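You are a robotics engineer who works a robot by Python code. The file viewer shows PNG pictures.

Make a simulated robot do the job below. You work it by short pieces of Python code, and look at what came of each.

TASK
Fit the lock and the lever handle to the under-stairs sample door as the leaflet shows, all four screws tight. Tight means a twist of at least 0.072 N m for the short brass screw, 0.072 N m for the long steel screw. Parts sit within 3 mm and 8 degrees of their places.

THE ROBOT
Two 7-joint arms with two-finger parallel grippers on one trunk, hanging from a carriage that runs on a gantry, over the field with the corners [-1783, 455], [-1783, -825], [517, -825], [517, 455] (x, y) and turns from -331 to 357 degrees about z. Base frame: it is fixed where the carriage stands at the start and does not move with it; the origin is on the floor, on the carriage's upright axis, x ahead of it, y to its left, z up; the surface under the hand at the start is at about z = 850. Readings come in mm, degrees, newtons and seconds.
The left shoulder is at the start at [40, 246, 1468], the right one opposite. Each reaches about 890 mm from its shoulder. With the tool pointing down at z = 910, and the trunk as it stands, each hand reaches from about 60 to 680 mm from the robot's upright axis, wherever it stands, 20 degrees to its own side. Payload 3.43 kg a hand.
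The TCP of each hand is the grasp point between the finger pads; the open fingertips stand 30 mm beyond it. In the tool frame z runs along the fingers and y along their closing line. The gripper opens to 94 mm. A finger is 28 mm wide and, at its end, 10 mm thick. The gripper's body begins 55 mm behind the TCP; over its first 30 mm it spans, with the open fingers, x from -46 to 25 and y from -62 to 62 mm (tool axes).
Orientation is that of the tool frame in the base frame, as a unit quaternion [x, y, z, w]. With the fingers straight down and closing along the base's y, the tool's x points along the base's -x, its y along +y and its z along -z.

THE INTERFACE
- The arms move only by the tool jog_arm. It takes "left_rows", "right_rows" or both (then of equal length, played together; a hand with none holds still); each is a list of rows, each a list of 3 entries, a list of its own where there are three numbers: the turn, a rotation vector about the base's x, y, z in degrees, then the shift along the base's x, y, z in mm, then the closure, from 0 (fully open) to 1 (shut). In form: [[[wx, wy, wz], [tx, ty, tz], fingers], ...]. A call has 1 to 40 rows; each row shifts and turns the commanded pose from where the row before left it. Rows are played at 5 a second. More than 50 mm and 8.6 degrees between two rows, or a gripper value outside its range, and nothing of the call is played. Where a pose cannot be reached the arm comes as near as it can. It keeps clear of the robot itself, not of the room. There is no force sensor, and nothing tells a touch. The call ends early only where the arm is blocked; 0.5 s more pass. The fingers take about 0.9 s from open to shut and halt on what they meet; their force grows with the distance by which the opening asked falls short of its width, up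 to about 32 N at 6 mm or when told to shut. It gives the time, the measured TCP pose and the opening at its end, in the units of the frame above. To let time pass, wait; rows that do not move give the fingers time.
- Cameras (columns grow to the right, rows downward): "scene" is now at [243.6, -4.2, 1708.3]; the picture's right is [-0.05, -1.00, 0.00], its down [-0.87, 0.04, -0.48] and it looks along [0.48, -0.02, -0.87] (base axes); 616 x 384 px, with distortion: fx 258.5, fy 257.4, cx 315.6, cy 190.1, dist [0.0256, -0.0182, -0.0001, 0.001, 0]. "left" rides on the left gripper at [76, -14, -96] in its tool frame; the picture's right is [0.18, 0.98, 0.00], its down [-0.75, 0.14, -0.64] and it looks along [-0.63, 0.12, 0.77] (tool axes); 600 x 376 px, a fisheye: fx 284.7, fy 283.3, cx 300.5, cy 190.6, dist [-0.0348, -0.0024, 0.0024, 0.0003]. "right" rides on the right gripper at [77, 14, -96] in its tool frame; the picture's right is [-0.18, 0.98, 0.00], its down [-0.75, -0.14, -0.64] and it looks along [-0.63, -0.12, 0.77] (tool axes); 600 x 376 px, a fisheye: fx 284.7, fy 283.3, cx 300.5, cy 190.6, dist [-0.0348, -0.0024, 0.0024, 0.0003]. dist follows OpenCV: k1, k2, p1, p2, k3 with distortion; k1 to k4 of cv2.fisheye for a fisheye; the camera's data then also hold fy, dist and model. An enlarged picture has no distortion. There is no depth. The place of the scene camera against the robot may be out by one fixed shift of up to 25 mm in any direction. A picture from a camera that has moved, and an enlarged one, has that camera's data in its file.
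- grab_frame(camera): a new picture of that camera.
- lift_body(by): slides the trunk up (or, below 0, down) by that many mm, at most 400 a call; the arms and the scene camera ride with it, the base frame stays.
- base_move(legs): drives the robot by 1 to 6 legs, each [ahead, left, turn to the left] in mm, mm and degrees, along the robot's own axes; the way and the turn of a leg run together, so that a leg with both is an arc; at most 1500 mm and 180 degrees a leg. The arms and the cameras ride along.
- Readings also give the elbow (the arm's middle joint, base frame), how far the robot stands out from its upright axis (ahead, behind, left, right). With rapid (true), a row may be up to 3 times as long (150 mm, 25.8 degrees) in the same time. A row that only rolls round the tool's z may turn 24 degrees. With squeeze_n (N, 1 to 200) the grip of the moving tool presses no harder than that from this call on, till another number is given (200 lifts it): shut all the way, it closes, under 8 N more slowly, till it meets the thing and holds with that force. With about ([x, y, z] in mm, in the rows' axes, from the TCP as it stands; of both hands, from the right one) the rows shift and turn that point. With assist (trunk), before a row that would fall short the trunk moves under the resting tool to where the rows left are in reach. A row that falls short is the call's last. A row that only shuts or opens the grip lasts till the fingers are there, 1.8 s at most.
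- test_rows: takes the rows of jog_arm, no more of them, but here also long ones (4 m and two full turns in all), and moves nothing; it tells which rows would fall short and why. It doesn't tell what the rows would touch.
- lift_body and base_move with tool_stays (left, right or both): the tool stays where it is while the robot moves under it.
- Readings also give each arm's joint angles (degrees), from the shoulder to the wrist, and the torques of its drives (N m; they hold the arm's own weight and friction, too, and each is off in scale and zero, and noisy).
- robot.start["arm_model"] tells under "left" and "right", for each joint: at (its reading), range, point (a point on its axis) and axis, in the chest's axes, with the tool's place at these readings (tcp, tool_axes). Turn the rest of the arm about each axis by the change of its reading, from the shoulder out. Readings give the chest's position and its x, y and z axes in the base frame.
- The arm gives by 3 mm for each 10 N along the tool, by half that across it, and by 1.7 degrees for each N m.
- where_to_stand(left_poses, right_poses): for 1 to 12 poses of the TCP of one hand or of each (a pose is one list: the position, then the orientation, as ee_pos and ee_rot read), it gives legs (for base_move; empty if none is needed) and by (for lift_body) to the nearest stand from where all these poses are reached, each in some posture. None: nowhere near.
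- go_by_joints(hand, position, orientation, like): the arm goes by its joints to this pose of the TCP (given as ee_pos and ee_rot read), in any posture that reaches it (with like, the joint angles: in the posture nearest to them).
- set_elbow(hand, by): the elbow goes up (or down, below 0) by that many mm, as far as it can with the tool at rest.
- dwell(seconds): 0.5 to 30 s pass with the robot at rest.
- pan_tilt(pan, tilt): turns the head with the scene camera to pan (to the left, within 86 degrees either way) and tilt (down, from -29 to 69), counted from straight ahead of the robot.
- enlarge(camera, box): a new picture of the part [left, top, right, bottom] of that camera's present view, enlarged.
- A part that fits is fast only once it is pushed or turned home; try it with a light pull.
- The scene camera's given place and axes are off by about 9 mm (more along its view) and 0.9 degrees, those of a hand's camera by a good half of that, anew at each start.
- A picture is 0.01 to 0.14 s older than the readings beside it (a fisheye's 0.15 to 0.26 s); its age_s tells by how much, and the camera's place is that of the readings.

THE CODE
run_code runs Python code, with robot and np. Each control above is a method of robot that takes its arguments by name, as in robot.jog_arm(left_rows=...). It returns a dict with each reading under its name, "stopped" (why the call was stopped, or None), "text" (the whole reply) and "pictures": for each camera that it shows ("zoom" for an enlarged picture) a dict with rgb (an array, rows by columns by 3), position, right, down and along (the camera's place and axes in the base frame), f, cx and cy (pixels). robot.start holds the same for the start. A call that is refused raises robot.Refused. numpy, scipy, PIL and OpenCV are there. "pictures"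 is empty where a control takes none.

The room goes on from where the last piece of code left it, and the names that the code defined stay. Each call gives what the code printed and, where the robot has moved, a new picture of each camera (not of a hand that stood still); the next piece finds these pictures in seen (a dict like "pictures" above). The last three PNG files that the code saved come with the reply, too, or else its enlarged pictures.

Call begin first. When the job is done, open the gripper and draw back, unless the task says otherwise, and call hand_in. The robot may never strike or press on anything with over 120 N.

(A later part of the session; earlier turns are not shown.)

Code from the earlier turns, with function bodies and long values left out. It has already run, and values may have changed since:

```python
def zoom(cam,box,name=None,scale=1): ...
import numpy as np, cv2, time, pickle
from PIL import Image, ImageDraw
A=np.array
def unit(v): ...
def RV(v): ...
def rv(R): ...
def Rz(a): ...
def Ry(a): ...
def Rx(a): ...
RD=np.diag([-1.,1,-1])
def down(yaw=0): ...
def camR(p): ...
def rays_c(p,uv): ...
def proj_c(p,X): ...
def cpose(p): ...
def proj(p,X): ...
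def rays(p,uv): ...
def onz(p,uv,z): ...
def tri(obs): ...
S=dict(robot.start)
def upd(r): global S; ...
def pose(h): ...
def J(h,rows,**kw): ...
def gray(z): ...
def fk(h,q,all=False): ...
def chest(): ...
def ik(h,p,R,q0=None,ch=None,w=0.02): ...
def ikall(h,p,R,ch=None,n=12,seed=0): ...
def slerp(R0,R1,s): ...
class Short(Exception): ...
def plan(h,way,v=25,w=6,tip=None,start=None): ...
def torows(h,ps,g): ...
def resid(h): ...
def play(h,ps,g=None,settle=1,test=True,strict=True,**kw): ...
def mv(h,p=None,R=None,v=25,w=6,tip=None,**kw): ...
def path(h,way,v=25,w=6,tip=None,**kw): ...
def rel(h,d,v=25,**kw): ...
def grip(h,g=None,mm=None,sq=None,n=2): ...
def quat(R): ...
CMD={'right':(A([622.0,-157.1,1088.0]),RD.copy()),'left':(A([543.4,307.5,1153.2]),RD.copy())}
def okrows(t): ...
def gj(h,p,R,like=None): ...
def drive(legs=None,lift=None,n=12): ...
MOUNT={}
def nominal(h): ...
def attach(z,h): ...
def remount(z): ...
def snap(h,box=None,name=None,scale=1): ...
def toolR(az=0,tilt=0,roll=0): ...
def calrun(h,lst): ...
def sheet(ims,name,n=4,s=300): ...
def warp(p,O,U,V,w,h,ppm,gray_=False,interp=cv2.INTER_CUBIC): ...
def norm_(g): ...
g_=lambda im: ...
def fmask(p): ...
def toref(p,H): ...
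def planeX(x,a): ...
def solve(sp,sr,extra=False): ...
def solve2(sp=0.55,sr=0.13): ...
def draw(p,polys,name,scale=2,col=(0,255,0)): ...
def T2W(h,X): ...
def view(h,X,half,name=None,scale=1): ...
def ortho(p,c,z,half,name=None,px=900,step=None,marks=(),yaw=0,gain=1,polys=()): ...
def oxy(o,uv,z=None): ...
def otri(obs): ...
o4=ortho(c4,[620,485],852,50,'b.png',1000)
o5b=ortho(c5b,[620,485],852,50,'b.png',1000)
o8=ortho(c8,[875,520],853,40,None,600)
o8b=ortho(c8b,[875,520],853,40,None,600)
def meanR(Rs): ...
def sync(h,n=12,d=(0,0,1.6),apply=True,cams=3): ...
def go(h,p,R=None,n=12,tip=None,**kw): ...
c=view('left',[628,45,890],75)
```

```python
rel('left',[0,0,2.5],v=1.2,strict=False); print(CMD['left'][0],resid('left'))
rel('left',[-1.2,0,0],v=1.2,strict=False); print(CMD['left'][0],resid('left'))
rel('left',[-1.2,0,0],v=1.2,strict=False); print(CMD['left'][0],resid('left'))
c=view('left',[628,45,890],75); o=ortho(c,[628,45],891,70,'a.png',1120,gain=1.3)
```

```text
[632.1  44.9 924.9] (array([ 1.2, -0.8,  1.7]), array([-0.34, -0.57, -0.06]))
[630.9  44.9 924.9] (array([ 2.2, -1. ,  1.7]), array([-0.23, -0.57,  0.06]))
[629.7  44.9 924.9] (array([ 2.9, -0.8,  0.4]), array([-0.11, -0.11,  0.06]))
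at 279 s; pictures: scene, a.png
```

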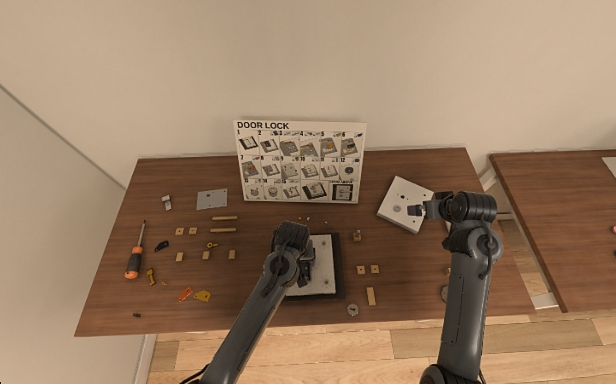

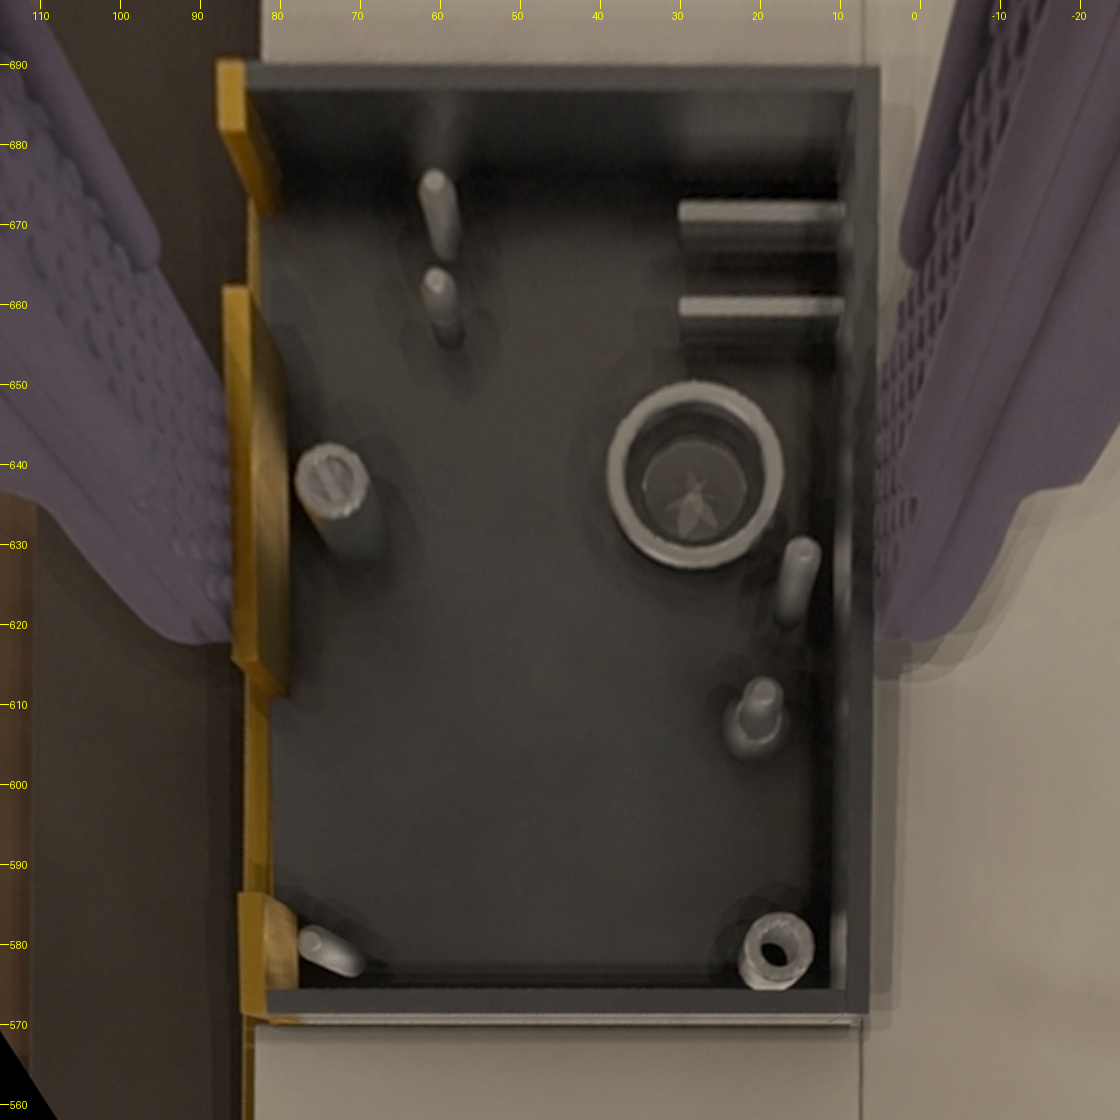

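```python
rel('left',[1.8,-0.3,0],v=1.2,strict=False); print(CMD['left'][0],resid('left'))
print(grip('left',mm=82,n=3)); rel('left',[0,0,25],v=8)
mv('left',[640,45,950],RD); print(sync('left',16))
k1=view('left',[628,45,895],75); ok1=ortho(k1,[628,45],898,65,'a.png',1040,gain=1.4)
mv('left',[575,50,945],toolR(0,10,0)); print(sync('left',16))
k2=view('left',[628,45,895],75); ok2=ortho(k2,[628,45],898,65,'b.png',1040,gain=1.4)
```

```text
[631.5  44.6 924.9] (array([ 1.3, -0.5,  0.1]), array([-0.11,  0.23,  0.06]))
81.6
(array([ 0.23,  0.22, -0.32]), array([-0.12, -0.24,  0.15]))
(array([ 0.69, -0.04, -0.31]), array([-0.08,  0.36, -0.21]))
at 302 s; pictures: scene, left, a.png, b.png
```

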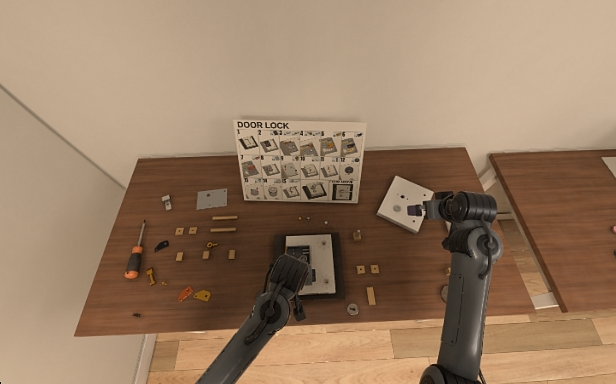

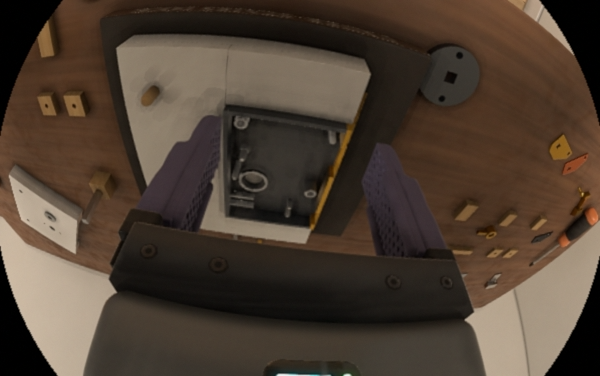

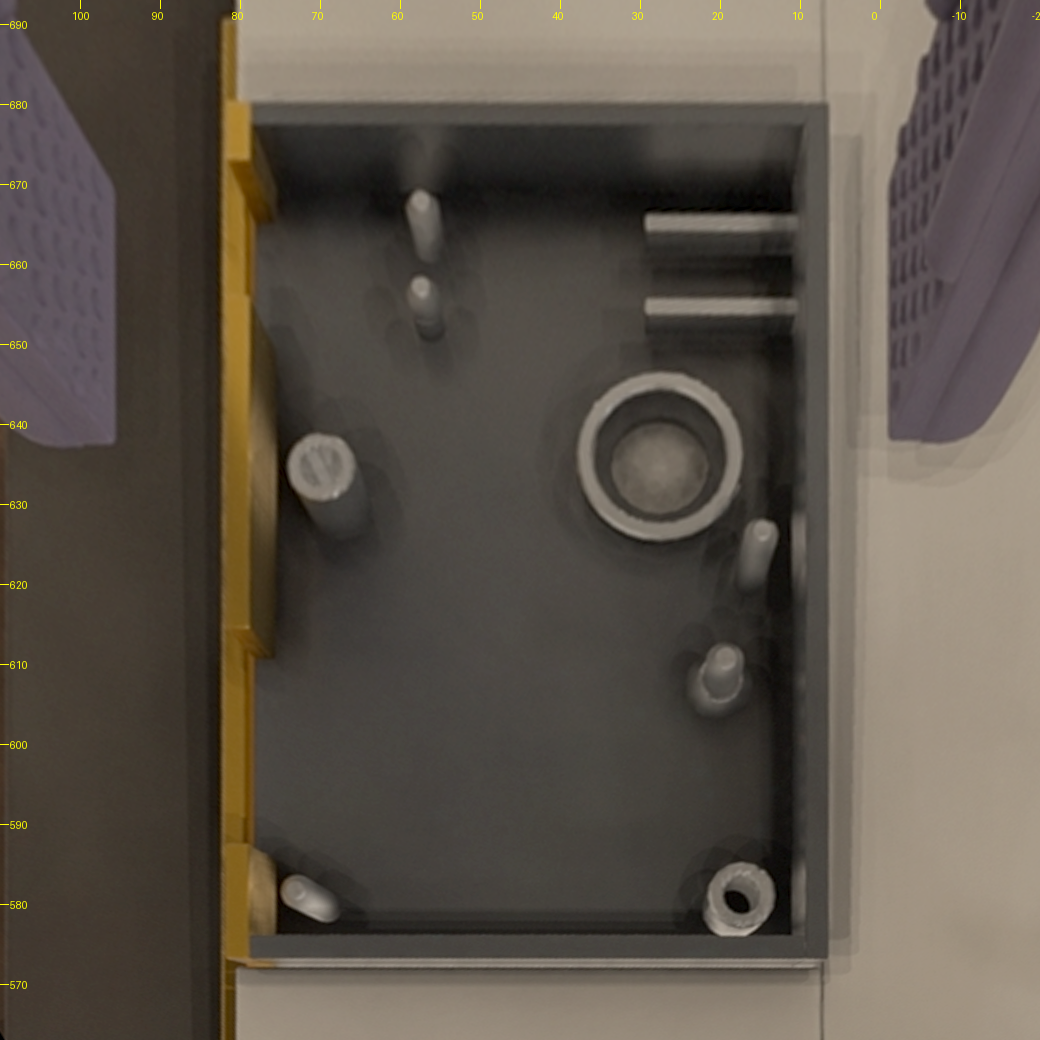

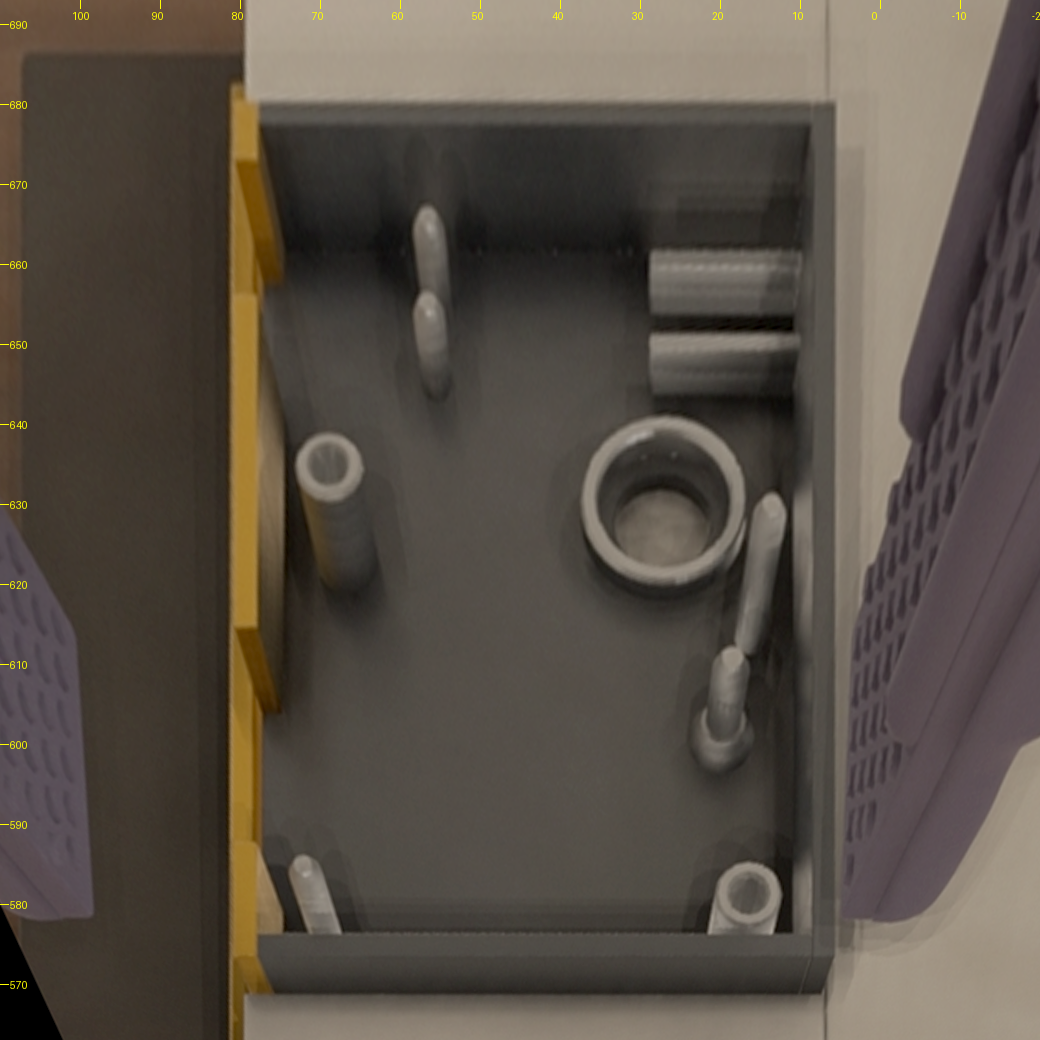

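```python
k2['C']=k2['C']+[0,0.8,0]; ok2['c']=ok2['c']+[0,0.8,0]
F=dict(FR=((827,958),(834,956)),BR=((829,102),(835,102)),BL=((227,101),(233,100)),FL=((225,958),(232,956)),bossA=((321,467),(329,467)),bossB=((740,896),(748,894)),ring=((660,456),(664,501)),pinL1=((421,197),(428,212)),pinL2=((420,285),(428,298)),
 pivot=((724,657),(733,657)),dowelFL=((293,887),(302,864)),dowelR=((763,530),(772,500)),f1=((240,161),(246,160)),f2=((240,295),(245,294)),f3=((238,628),(245,627)),f4=((236,843),(244,841)),rib1=((645,221),(650,257)),rib2=((645,305),(649,340)),floorf3=((273,657),(281,712)),collar=((716,690),(721,738)))
K={}
for k,(a,b) in F.items():
    X,e=otri([(ok1,a),(ok2,b)]); K[k]=X; print(k,X,e[0].round(2))
print('latch')
for k,(a,b) in dict(h1=((105,468),(123,403)),h2=((249,390),(268,326)),h3=((39,346),(56,283)),h4=((185,268),(204,205)),t1=((273,795),(288,745)),t2=((407,722),(422,672)),t3=((243,747),(259,693)),t4=((380,671),(394,621)),s1=((298,711),(314,659)),s2=((348,682),(362,632)),hb=((137,512),(148,503)),tb=((290,813),(298,805)),tip=((27,311),(35,290)),screw=((717,754),(738,673))).items(): print(k,*otri([(o4,a),(o5b,b)]))
print('bolt')
for k,(a,b) in dict(h1=((102,163),(68,172)),h2=((291,91),(259,100)),h3=((50,30),(15,37)),t1=((274,478),(283,483)),t2=((400,431),(408,438)),tb=((405,442),(426,449)),pin=((242,246),(207,254)),hb=((332,171),(350,176))).items(): print(k,*otri([(o8,a),(o8b,b)]))
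```

```text
FR [573.21   6.67 898.41] 0.02
BR [680.25   6.4  898.  ] 0.02
BL [680.26  81.6  898.15] 0.02
FL [573.21  81.7  898.42] 0.04
bossA [634.58  69.76 898.06] 0.1
bossB [580.94  17.45 898.42] 0.09
ring [640.39  27.13 889.16] 0.06
pinL1 [670.25  57.74 895.34] 0.07
pinL2 [658.82  57.75 895.71] 0.13
pivot [610.85  19.34 898.03] 0.16
dowelFL [581.48  72.02 902.5 ] 0.14
dowelR [624.4   15.28 903.38] 0.01
f1 [672.77  79.98 898.15] 0.02
f2 [656.07  80.05 898.11] 0.08
f3 [614.42  80.15 898.21] 0.04
f4 [587.54  80.26 898.44] 0.1
rib1 [669.99  29.16 891.32] 0.07
rib2 [658.98  29.23 891.4 ] 0.0
floorf3 [614.63  78.99 886.64] 0.13
collar [609.75  19.51 888.1 ] 0.19
latch
h1 [617.94 520.27 864.85] [0.11 0.11]
h2 [625.19 506.88 864.76] [0.17 0.17]
h3 [629.44 526.55 864.46] [0.09 0.09]
h4 [636.58 512.85 864.63] [0.18 0.18]
t1 [588.21 505.28 862.09] [0.14 0.14]
t2 [595.1  492.64 862.08] [0.15 0.15]
t3 [592.55 507.92 862.84] [0.14 0.14]
t4 [599.94 495.24 862.03] [0.1 0.1]
s1 [596.02 502.81 862.5 ] [0.17 0.17]
s2 [598.9  498.26 862.03] [0.1 0.1]
hb [617.66 520.11 854.6 ] [0.4 0.4]
tb [588.18 505.27 854.06] [0.28 0.28]
tip [636.58 530.5  856.57] [0.13 0.13]
screw [590.75 463.58 867.57] [0.09 0.09]
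bolt
h1 [885.4  540.73 860.79] [0.51 0.51]
h2 [895.01 517.15 860.28] [0.49 0.49]
h3 [902.29 547.3  860.84] [0.4 0.4]
t1 [851.95 524.25 851.44] [0.26 0.26]
t2 [857.93 507.13 851.76] [0.37 0.37]
tb [858.44 507.71 848.87] [0.35 0.35]
pin [874.97 523.09 860.79] [0.47 0.47]
hb [895.16 517.43 849.45] [0.21 0.21]
at 302 s; pictures: none, as the robot has not moved
```

```python
mv('right',[640,-400,1000],toolR(0,25,0))
mv('left',[610,150,965],toolR(0,10,0))
def drive(legs=None,lift=None,n=4):
    if legs is not None: r=upd(robot.base_move(legs=legs))
    else: r=upd(robot.lift_body(by=lift))
    print('drive',r['stopped'],r['robot x, y, heading'],r['chest position'],[l for l in r['text'].split('\n') if 'short' in l or 'bump' in l])
    for h in CMD:
        CMD[h]=pose(h); s=sync(h,n,cams=0)
def stand(x,y,hd=0):
    bx,by,bh=S['robot x, y, heading']; d=Rz(-bh)@[x-bx,y-by,0]
    drive([[float(d[0]),float(d[1]),0.0]])
stand(340,130)
mv('left',[800,420,950],toolR(10,5,0))
print(go('left',[872,522,915],down(21.3)),S['left_joint angles'])
c=view('left',[875,525,855],40); o=ortho(c,[875,525],852.5,40,'a.png',960)
```

```text
drive None [340.9, 122.8, -0.1] [342.8, 126.5, 1467.9] []
(array([ 0.48,  0.55, -0.  ]), array([-0.06, -0.15, -0.04])) [20.6, 5.5, 15.8, 64.5, 5.9, -85.6, -1.3]
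at 323 s; pictures: scene, right, left, a.png
```

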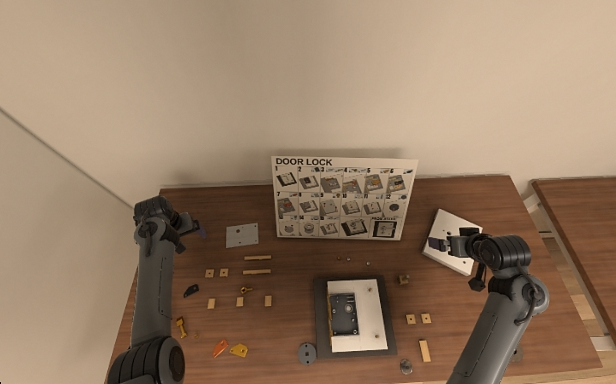

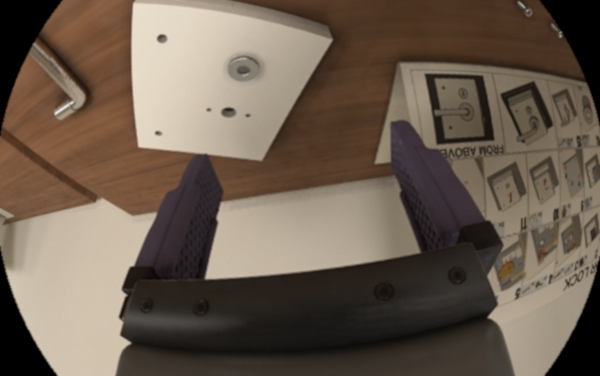

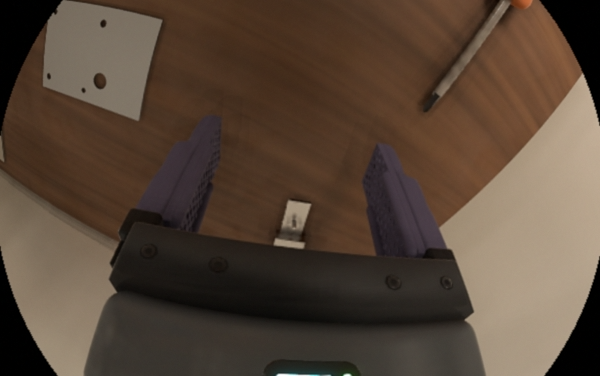

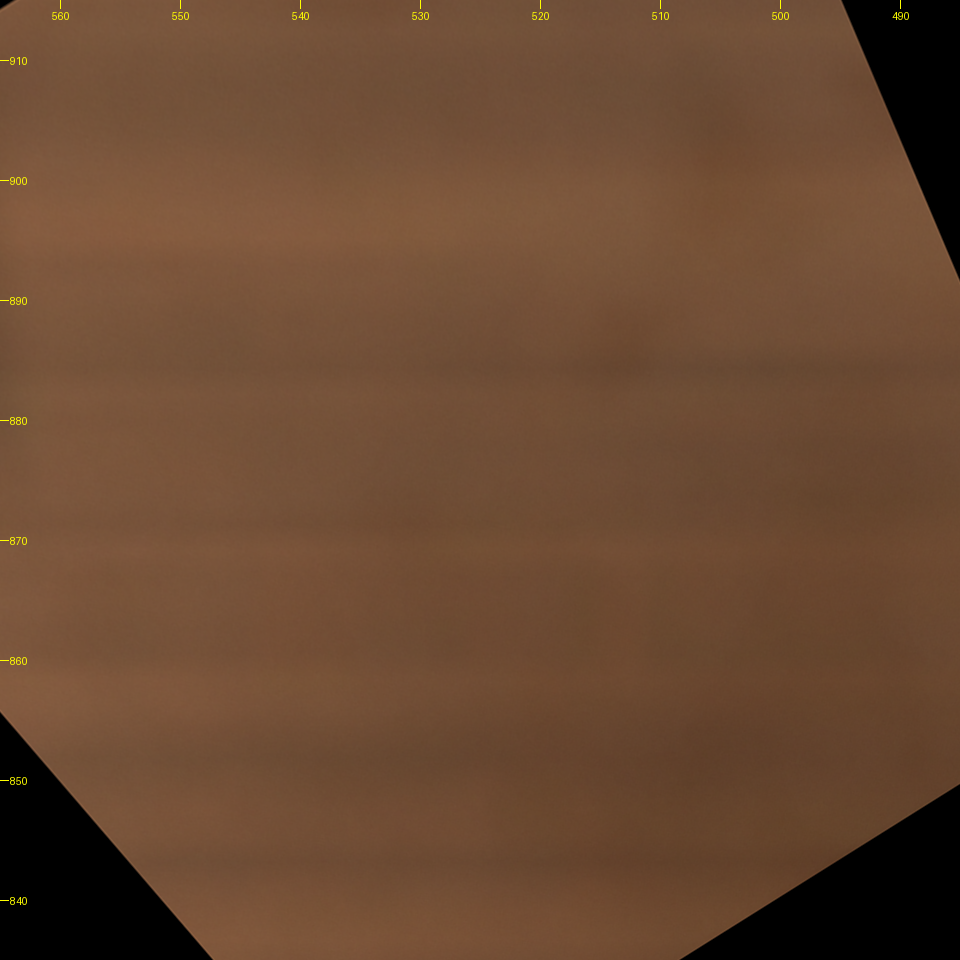

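```python
p=snap('left'); print(CMD['left'][0],pose('left')[0],p['position'],p['C'])
print('bolt',onz(p,(292,215),852),'tip',onz(p,(426,110),854),'cover hole',onz(p,(100,80),852))
c=view('left',onz(p,(292,215),852),45,'a.png')
z=zoom('scene',[130,170,290,310],'b.png',1.5)
```

```text
[872. 522. 915.] [870.1 521.5 916.4] [ 804.4  480.8 1010.8] [ 802.81  481.58 1015.02]
bolt [943.5  561.37 852.  ] tip [815.25 585.26 854.  ] cover hole [906.98 381.37 852.  ]
at 323 s; pictures: a.png, b.png
```

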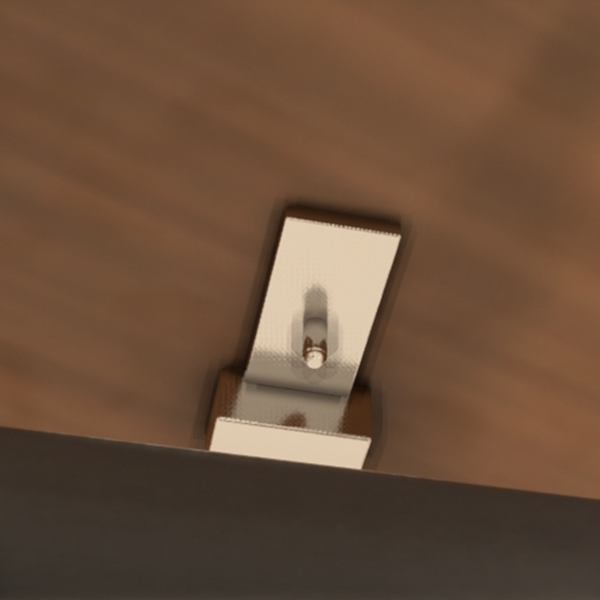

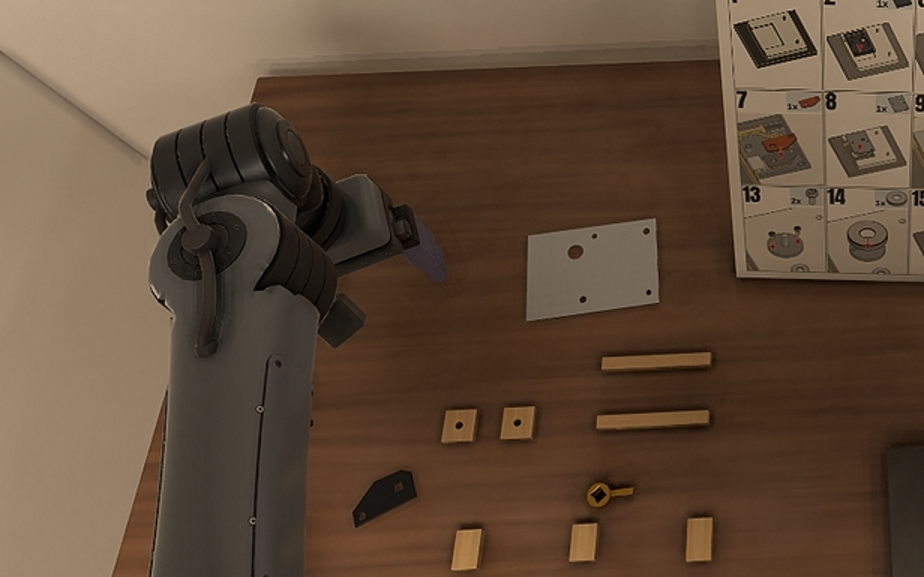

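```python
rel('left',[-20,0,25])
mv('right',[700,-330,1000],toolR(0,25,0))
stand(420,160)
print(go('left',[938,559,915],down(21.3)),S['left_joint angles'])
c=view('left',[943,561,855],40); o=ortho(c,[943,561],852.5,40,'a.png',960)
```

```text
drive None [418.6, 163.2, -0.0] [419.6, 162.8, 1467.1] []
(array([ 0.73, -0.06,  0.27]), array([-0.  ,  0.27, -0.04])) [18.5, 5.0, 16.1, 67.4, 5.9, -86.3, -1.4]
at 341 s; pictures: scene, right, left, a.png
```

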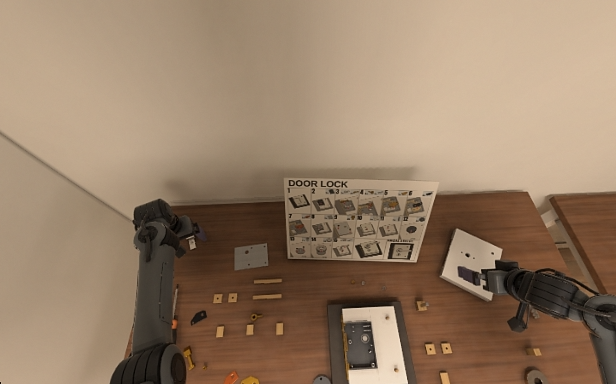

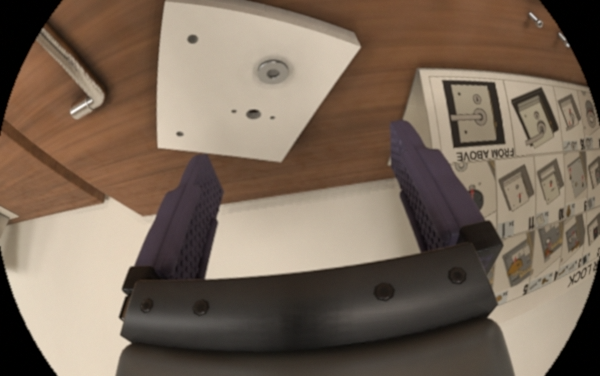

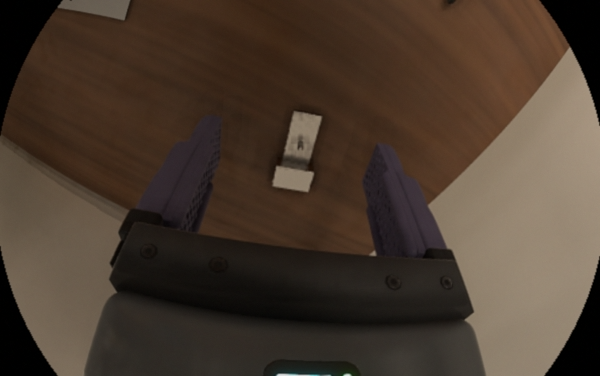

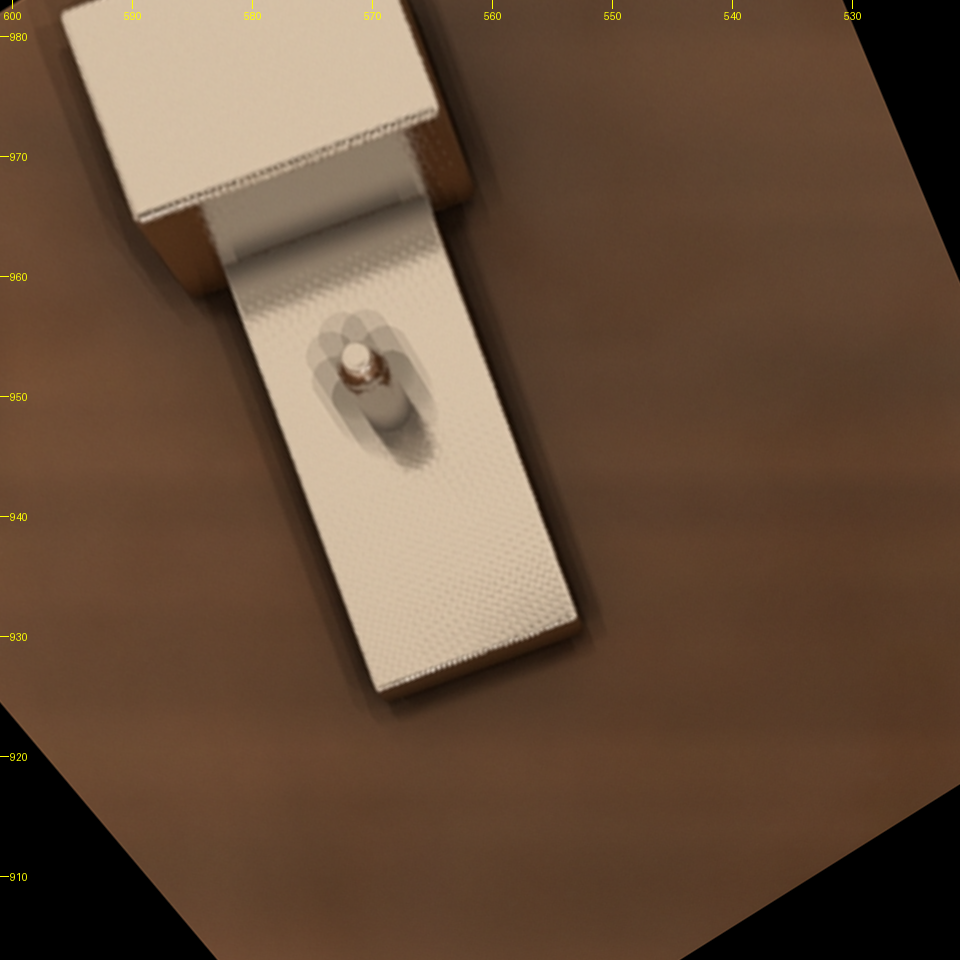

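```python
def ecc(a,b):
    ga,gb=[cv2.GaussianBlur(g_(x).astype(np.float32),(0,0),2) for x in(a,b)]
    W=np.eye(2,3,dtype=np.float32); sh,_=cv2.phaseCorrelate(ga,gb,cv2.createHanningWindow(ga.shape[::-1],cv2.CV_32F)); W[:,2]=sh
    cc,W=cv2.findTransformECC(ga,gb,W,cv2.MOTION_TRANSLATION,(3,50,1e-5),None,1); return W[:,2],cc
def touchlog(h,X,half,zs):
    """step down; print how far the hand stays above its command, from the picture of a fixed thing at X"""
    ref=None
    for z_ in zs:
        p=CMD[h][0].copy(); p[2]=z_; mv(h,p,v=1.5,settle=2,strict=False)
        c=view(h,X,half*1.5); o=ortho(c,X,X[2],half,None,300)
        if ref is None: ref=o['raw']
        s,cc=ecc(ref,o['raw']); d=-s[::-1]/o['ppm']; r=(A(X)-c['C']); u=unit(r[:2])
        print(z_,'shift',d,'dz',round(float((d@u)*r[2]/np.linalg.norm(r[:2])),2),resid(h))
    return o
grip('left',mm=32)
mv('left',[948.3,568.4,895],down(19.9),v=8)
o=touchlog('left',A([972,577,861.]),9,[885,883.5,882,880.5,879,877.8])
mv('left',[948.3,568.4,879.3],v=1.5)
c=view('left',[950,570,855],40); o=ortho(c,[950,570],853,40,'a.png',960)
```

```text
885 shift [ 0. -0.] dz 0.0 (array([-1. , -0.5,  0.6]), array([-0.07, -0.25,  0.38]))
883.5 shift [-0.05 -0.02] dz 0.06 (array([0.3, 0.1, 0.9]), array([-0.07, -0.25,  0.38]))
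882 shift [0.04 0.01] dz -0.05 (array([ 0.9, -0.2, -1.3]), array([-0.07, -0.25,  0.38]))
880.5 shift [0.03 0.01] dz -0.03 (array([ 1.2,  0.3, -0.8]), array([-0.07, -0.25,  0.38]))
879 shift [-0.09 -0.03] dz 0.11 (array([1.3, 0.3, 0.6]), array([-0.09, -0.13,  0.38]))
Traceback (most recent call last):
  File "code42", line 18, in <module>
    o=touchlog('left',A([972,577,861.]),9,[885,883.5,882,880.5,879,877.8])
  File "code42", line 13, in touchlog
    s,cc=ecc(ref,o['raw']); d=-s[::-1]/o['ppm']; r=(A(X)-c['C']); u=unit(r[:2])
         ~~~^^^^^^^^^^^^^^
  File "code42", line 5, in ecc
    cc,W=cv2.findTransformECC(ga,gb,W,cv2.MOTION_TRANSLATION,(3,50,1e-5),None,1); return W[:,2],cc
         ~~~~~~~~~~~~~~~~~~~~^^^^^^^^^^^^^^^^^^^^^^^^^^^^^^^^^^^^^^^^^^^^^^^^^^^
cv2.error: OpenCV(4.12.0) /io/opencv/modules/video/src/ecc.cpp:574: error: (-7:Iterations do not converge) NaN encountered. in function 'findTransformECC'
at 349 s; pictures: scene, left, 660_zoom.png, 663_zoom.png, 666_zoom.png
```

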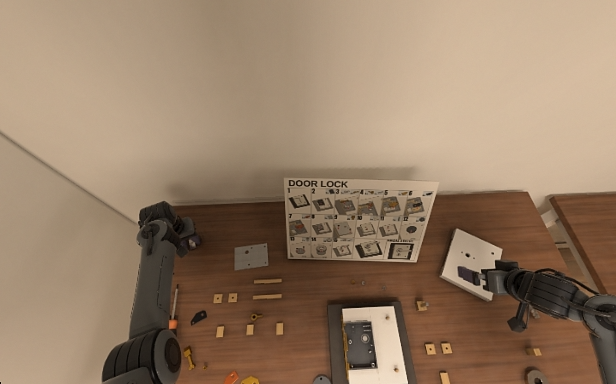

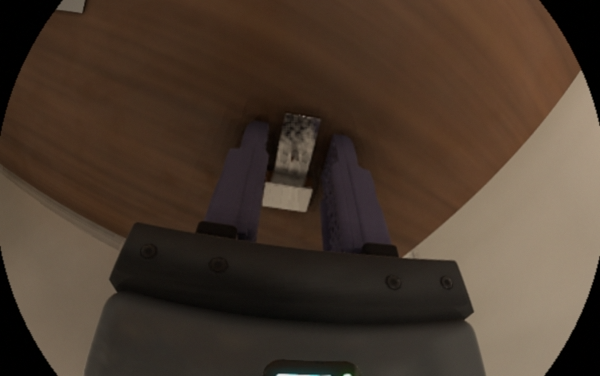

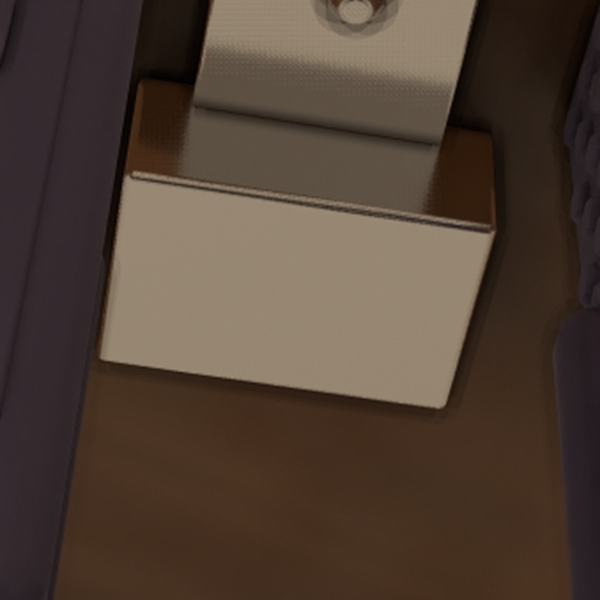

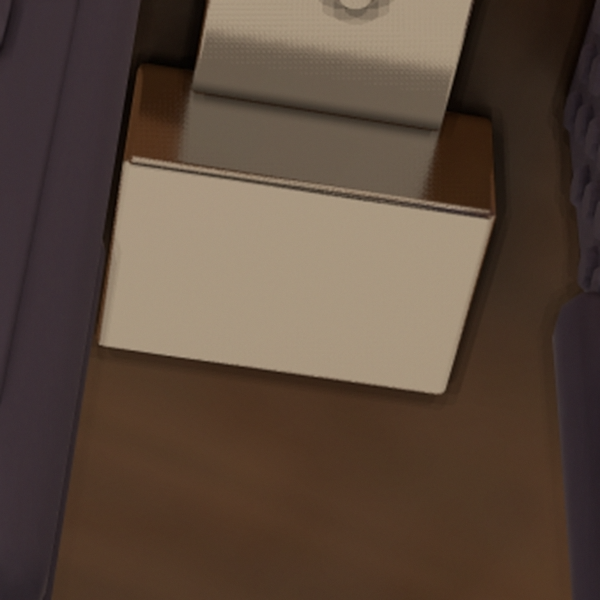

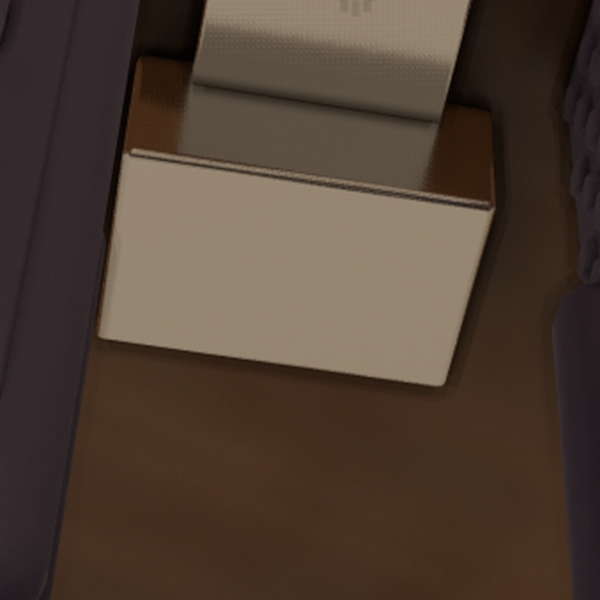

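```python
def touchlog(h,X,half,zs,box=None):
    ref=None
    for z_ in zs:
        p=CMD[h][0].copy(); p[2]=z_; mv(h,p,v=1.5,settle=2,strict=False)
        c=view(h,X,half*1.5); o=ortho(c,X,X[2],half,None,300)
        if ref is None: ref=o['raw']
        try: s,cc=ecc(ref,o['raw'])
        except cv2.error: print('no match'); continue
        d=-s[::-1]/o['ppm']; r=(A(X)-c['C']); u=unit(r[:2])
        print(z_,'shift',d,'dz',round(float((d@u)*r[2]/np.linalg.norm(r[:2])),2),round(cc,3),resid(h))
    return o
o=touchlog('left',A([972,577,861.]),14,[885,883.8,882.6,881.4,880.2,879])
Image.fromarray(o['rgb']).save('b.png')
c=view('left',[950,570,855],40); o=ortho(c,[950,570],853,40,'a.png',960)
```

```text
885 shift [ 0. -0.] dz 0.0 1.0 (array([ 0.3, -0.9,  0.1]), array([-0.07, -0.25,  0.25]))
883.8 shift [-0.54 -0.29] dz 0.71 0.996 (array([-0.8, -0.7, -0.4]), array([-0.07, -0.25,  0.25]))
882.6 shift [-0.43 -0.24] dz 0.57 0.997 (array([ 0.4, -0.8, -0.3]), array([-0.07, -0.25,  0.25]))
881.4 shift [-0.84 -0.52] dz 1.13 0.983 (array([-0.5, -0.4,  0.2]), array([-0.07, -0.25,  0.25]))
880.2 shift [-0.74 -0.46] dz 0.98 0.988 (array([1.5, 0.7, 0.1]), array([-0.07, -0.25,  0.25]))
879 shift [-1.04 -0.58] dz 1.34 0.976 (array([1.6, 0.7, 1.2]), array([ 0.02, -0.11,  0.25]))
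at 354 s; pictures: scene, b.png, a.png
```

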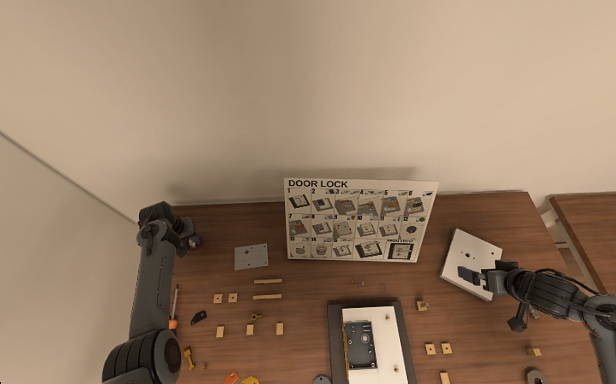

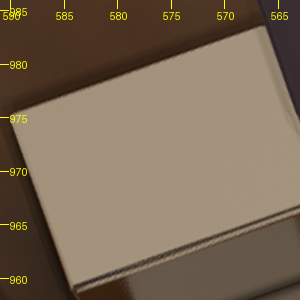

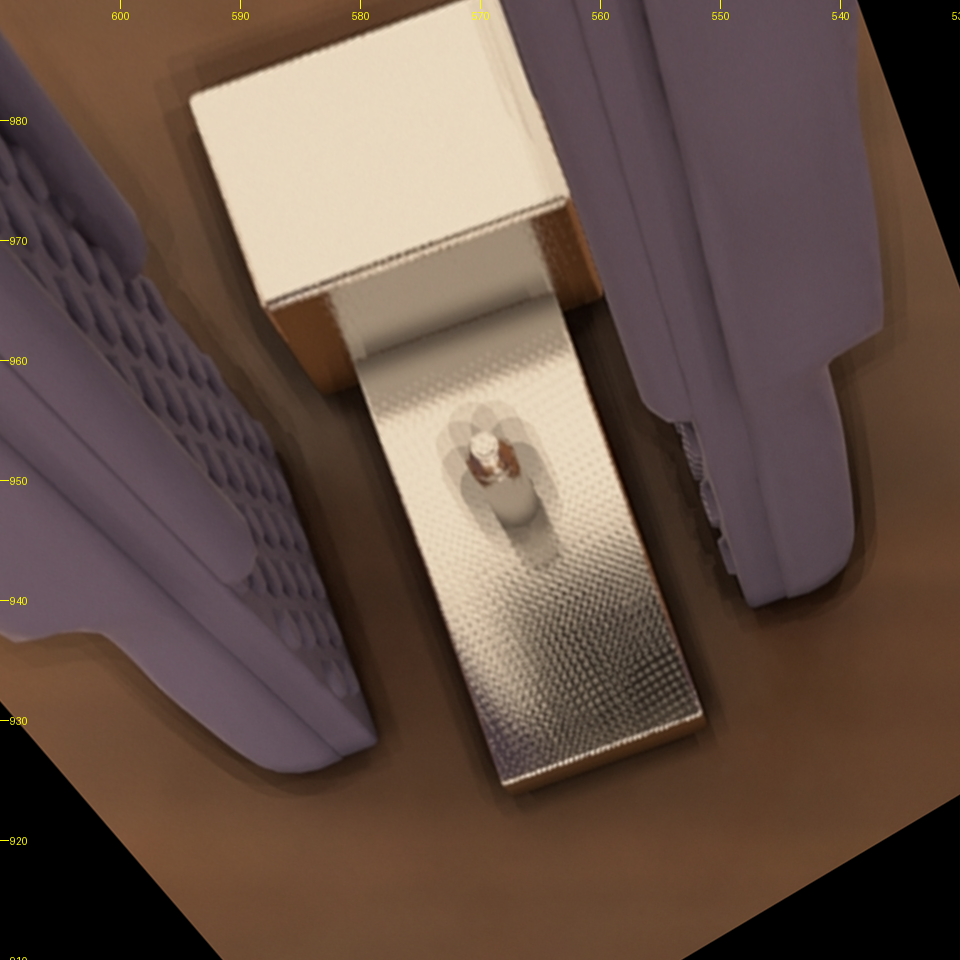

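```python
print(grip('left',1,n=3),resid('left'))
rel('left',[0,0,12],v=3); rel('left',[0,0,38],v=12,settle=2); print(S['left_opening'],resid('left'))
def inhand(h,zt,half,name=None,c=(0,0),px=960,gain=1,**kw):
    """picture of the held thing, rectified on the plane z=zt of the tool frame; picture up = -x(tool), left = +y(tool); labels: (-x, y)"""
    v=view(h,T2W(h,[-c[0],c[1],zt])[0],half*1.15); v=dict(v); cm,Rm=MOUNT[h]; v['C']=RD@cm; v['R']=RD@Rm
    return ortho(v,c,-zt,half,name,px,gain=gain,**kw)
oh=inhand('left',27,40,'a.png',(5,0))
```

```text
17.0 (array([2. , 0.2, 1.3]), array([ 0.02, -0.11,  0.25]))
17.0 (array([-1.1, -0.5, -0.5]), array([-0.09, -0.13,  0.25]))
at 358 s; pictures: scene, left, a.png
```

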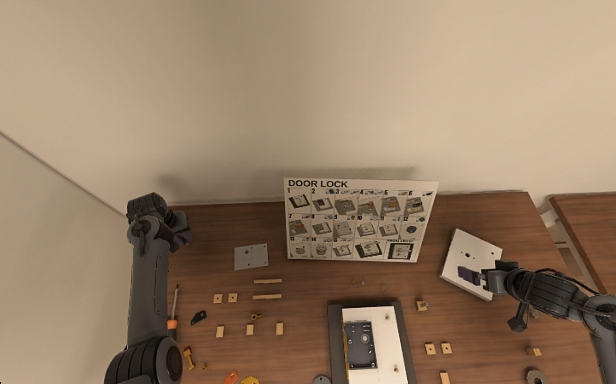

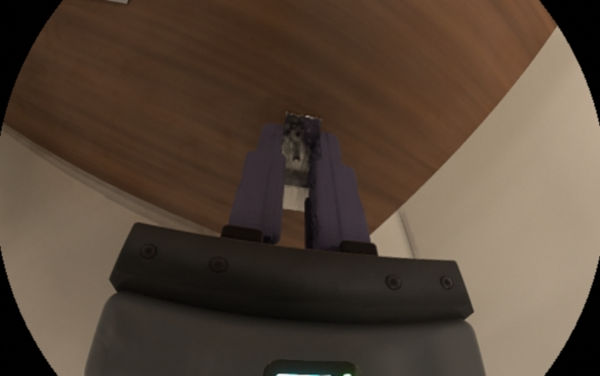

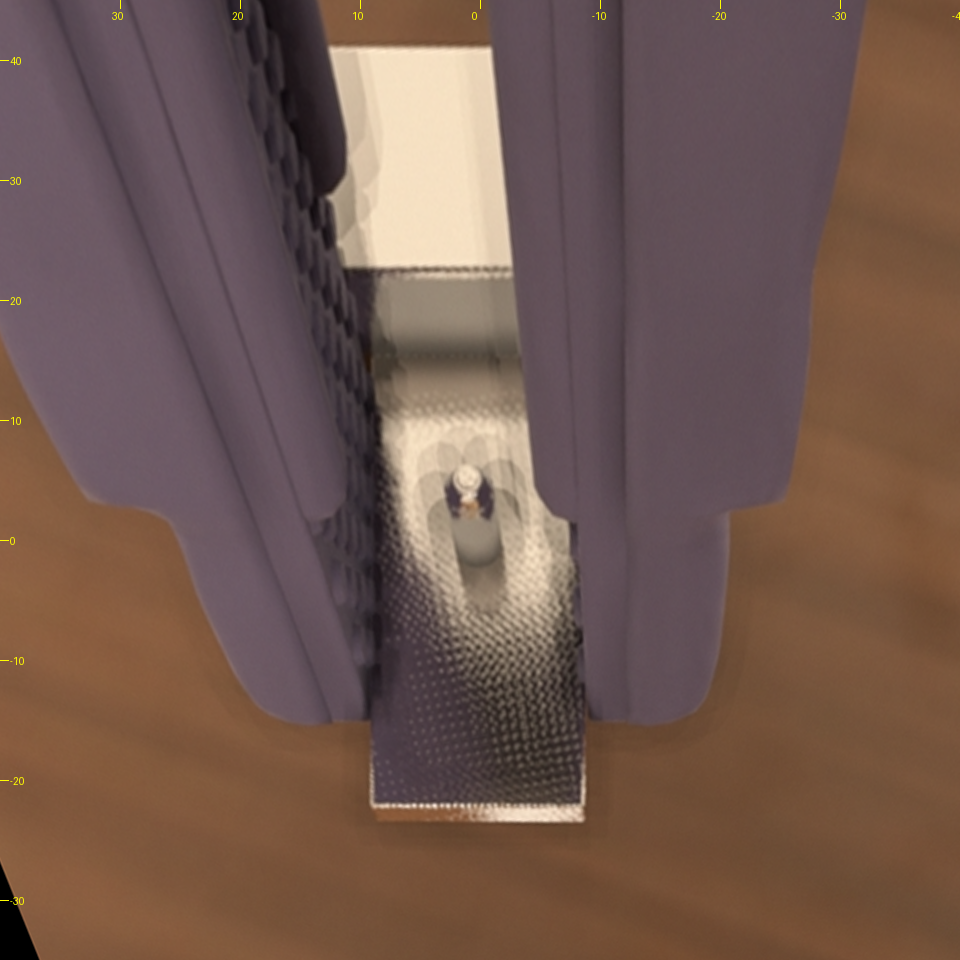

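```python
mv('left',[880,480,965],down(20))
stand(200,-20)
print(CMD['left'][0],CMD['right'][0])
mv('left',[610,200,965],down(55))
mv('left',[601.2,48.8,960],down(90))
print(go('left',[601.2,48.8,932],down(90),v=8),S['left_joint angles'])
def casepolys(dz=0):
    def circ(c,r,z): return [(c[0]+r*np.cos(t),c[1]+r*np.sin(t),z) for t in np.linspace(0,2*np.pi,33)]
    zt=898.2
    return [[(573.2,6.6,zt),(680.25,6.5,zt),(680.25,81.6,zt),(573.2,81.7,zt),(573.2,6.6,zt)],circ(K['bossA'],4.2,zt),circ(K['bossB'],4.2,zt),circ(K['ring'],10.4,889.2),circ(K['pivot'],1.2,898),circ(K['dowelFL'],1.2,902.8),circ(K['dowelR'],1.2,903),circ(K['pinL1'],1.1,895.5),circ(K['pinL2'],1.1,895.5)]+[[(x,81.65,zt),(x,78.65,zt)] for x in(587.5,614.4,656.05,672.75)]
c=view('left',[605,45,895],55); o=ortho(c,[605,45],898.2,50,'a.png',1000,gain=1.3,polys=casepolys())
```

```text
drive None [200.1, -15.9, -0.1] [200.8, -16.3, 1467.4] []
[659.62 298.18 964.98] [ 556.52 -474.2   999.67]
(array([0.82, 0.13, 0.02]), array([-0.04,  0.1 , -0.2 ])) [5.2, -0.2, -37.0, 88.8, 44.7, -94.3, 82.8]
at 379 s; pictures: scene, right, left, a.png
```

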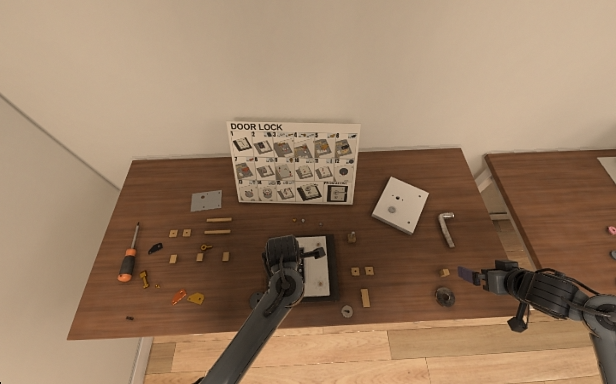

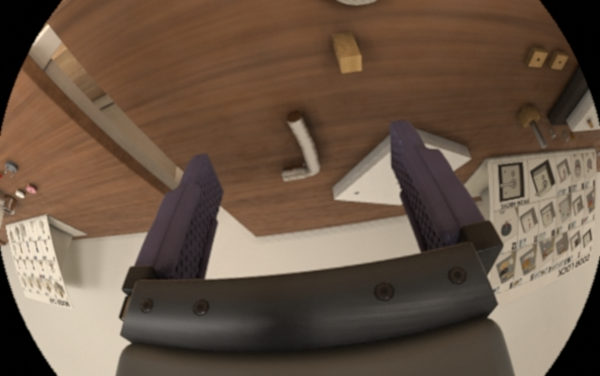

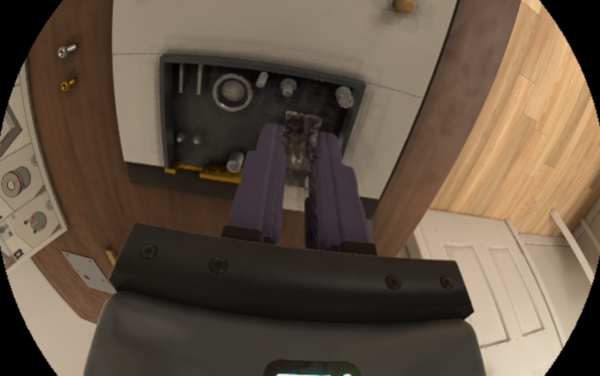

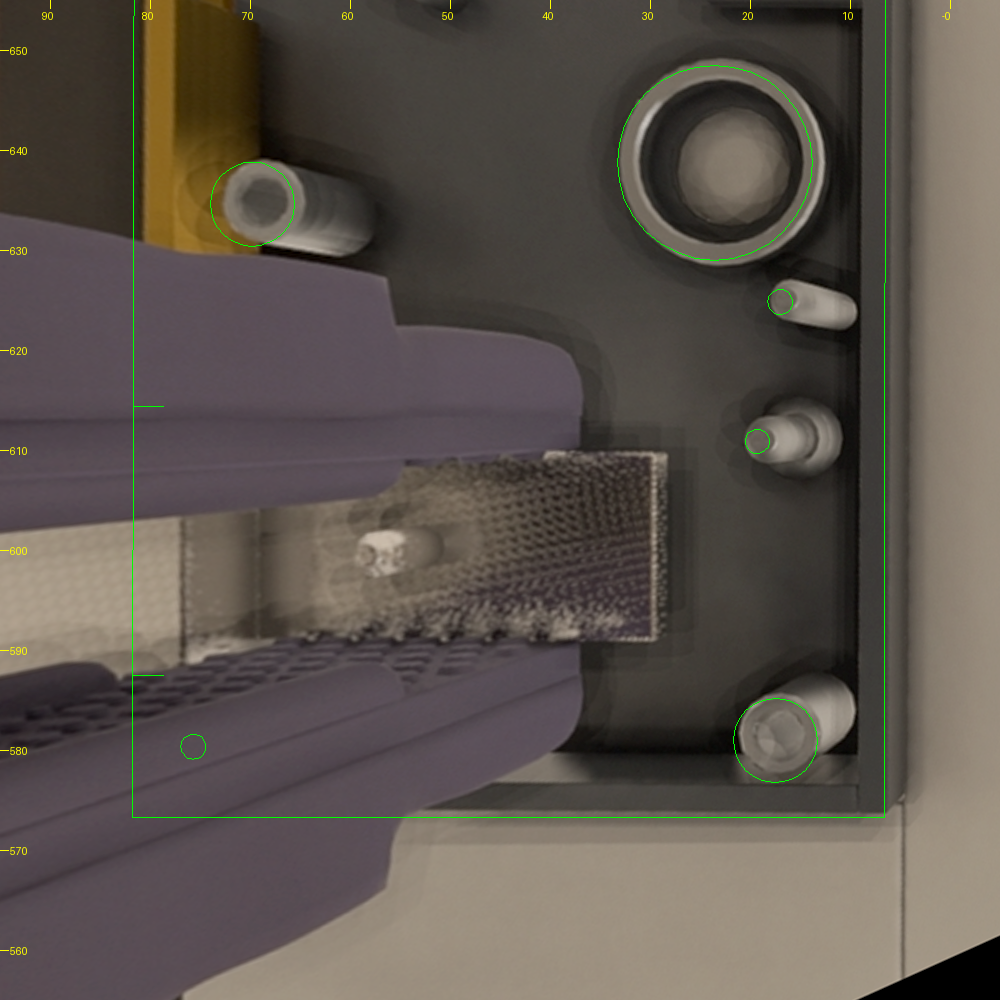

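```python
def descend(h,z1,step=1.5,lim=2.2,rlim=0.45,dirn=None):
    """lower in steps; stop when the readings lag behind the command or the wrist twists"""
    r0=resid(h)[1]; prev=0
    while CMD[h][0][2]>z1+1e-3:
        p=CMD[h][0].copy(); p[2]=max(z1,p[2]-step); mv(h,p,v=step,settle=1,strict=False,test=False); e=resid(h)
        print('%.1f'%p[2],e[0],e[1]-r0)
        if (e[0][2]>lim and prev>0.5) or np.linalg.norm(e[1]-r0)>rlim: print('contact'); return True
        prev=e[0][2]
    return False
mv('left',[601.55,48.4,930],v=3)
descend('left',915.5)
c=view('left',[605,45,895],55); o=ortho(c,[605,45],898.2,50,'a.png',1000,gain=1.3,polys=casepolys())
```

```text
928.5 [0.65 0.3  0.8 ] [0. 0. 0.]
927.0 [ 0.45  1.3  -0.4 ] [ 0.08 -0.08  0.  ]
925.5 [1.05 1.4  0.1 ] [ 0.08 -0.08  0.  ]
924.0 [0.45 0.3  0.6 ] [ 0.16 -0.    0.  ]
922.5 [-0.65 -0.4   0.3 ] [ 0.16 -0.    0.  ]
921.0 [-0.85  0.6  -0.2 ] [ 0.16 -0.    0.  ]
919.5 [ 0.85 -1.3  -1.4 ] [ 0.08 -0.08  0.  ]
918.0 [-0.45  1.2   0.  ] [ 0.08 -0.08  0.  ]
916.5 [ 0.15  0.1  -0.6 ] [ 0.08 -0.08  0.  ]
915.5 [0.15 0.1  0.3 ] [ 0.24 -0.08 -0.  ]
at 385 s; pictures: scene, left, a.png
```

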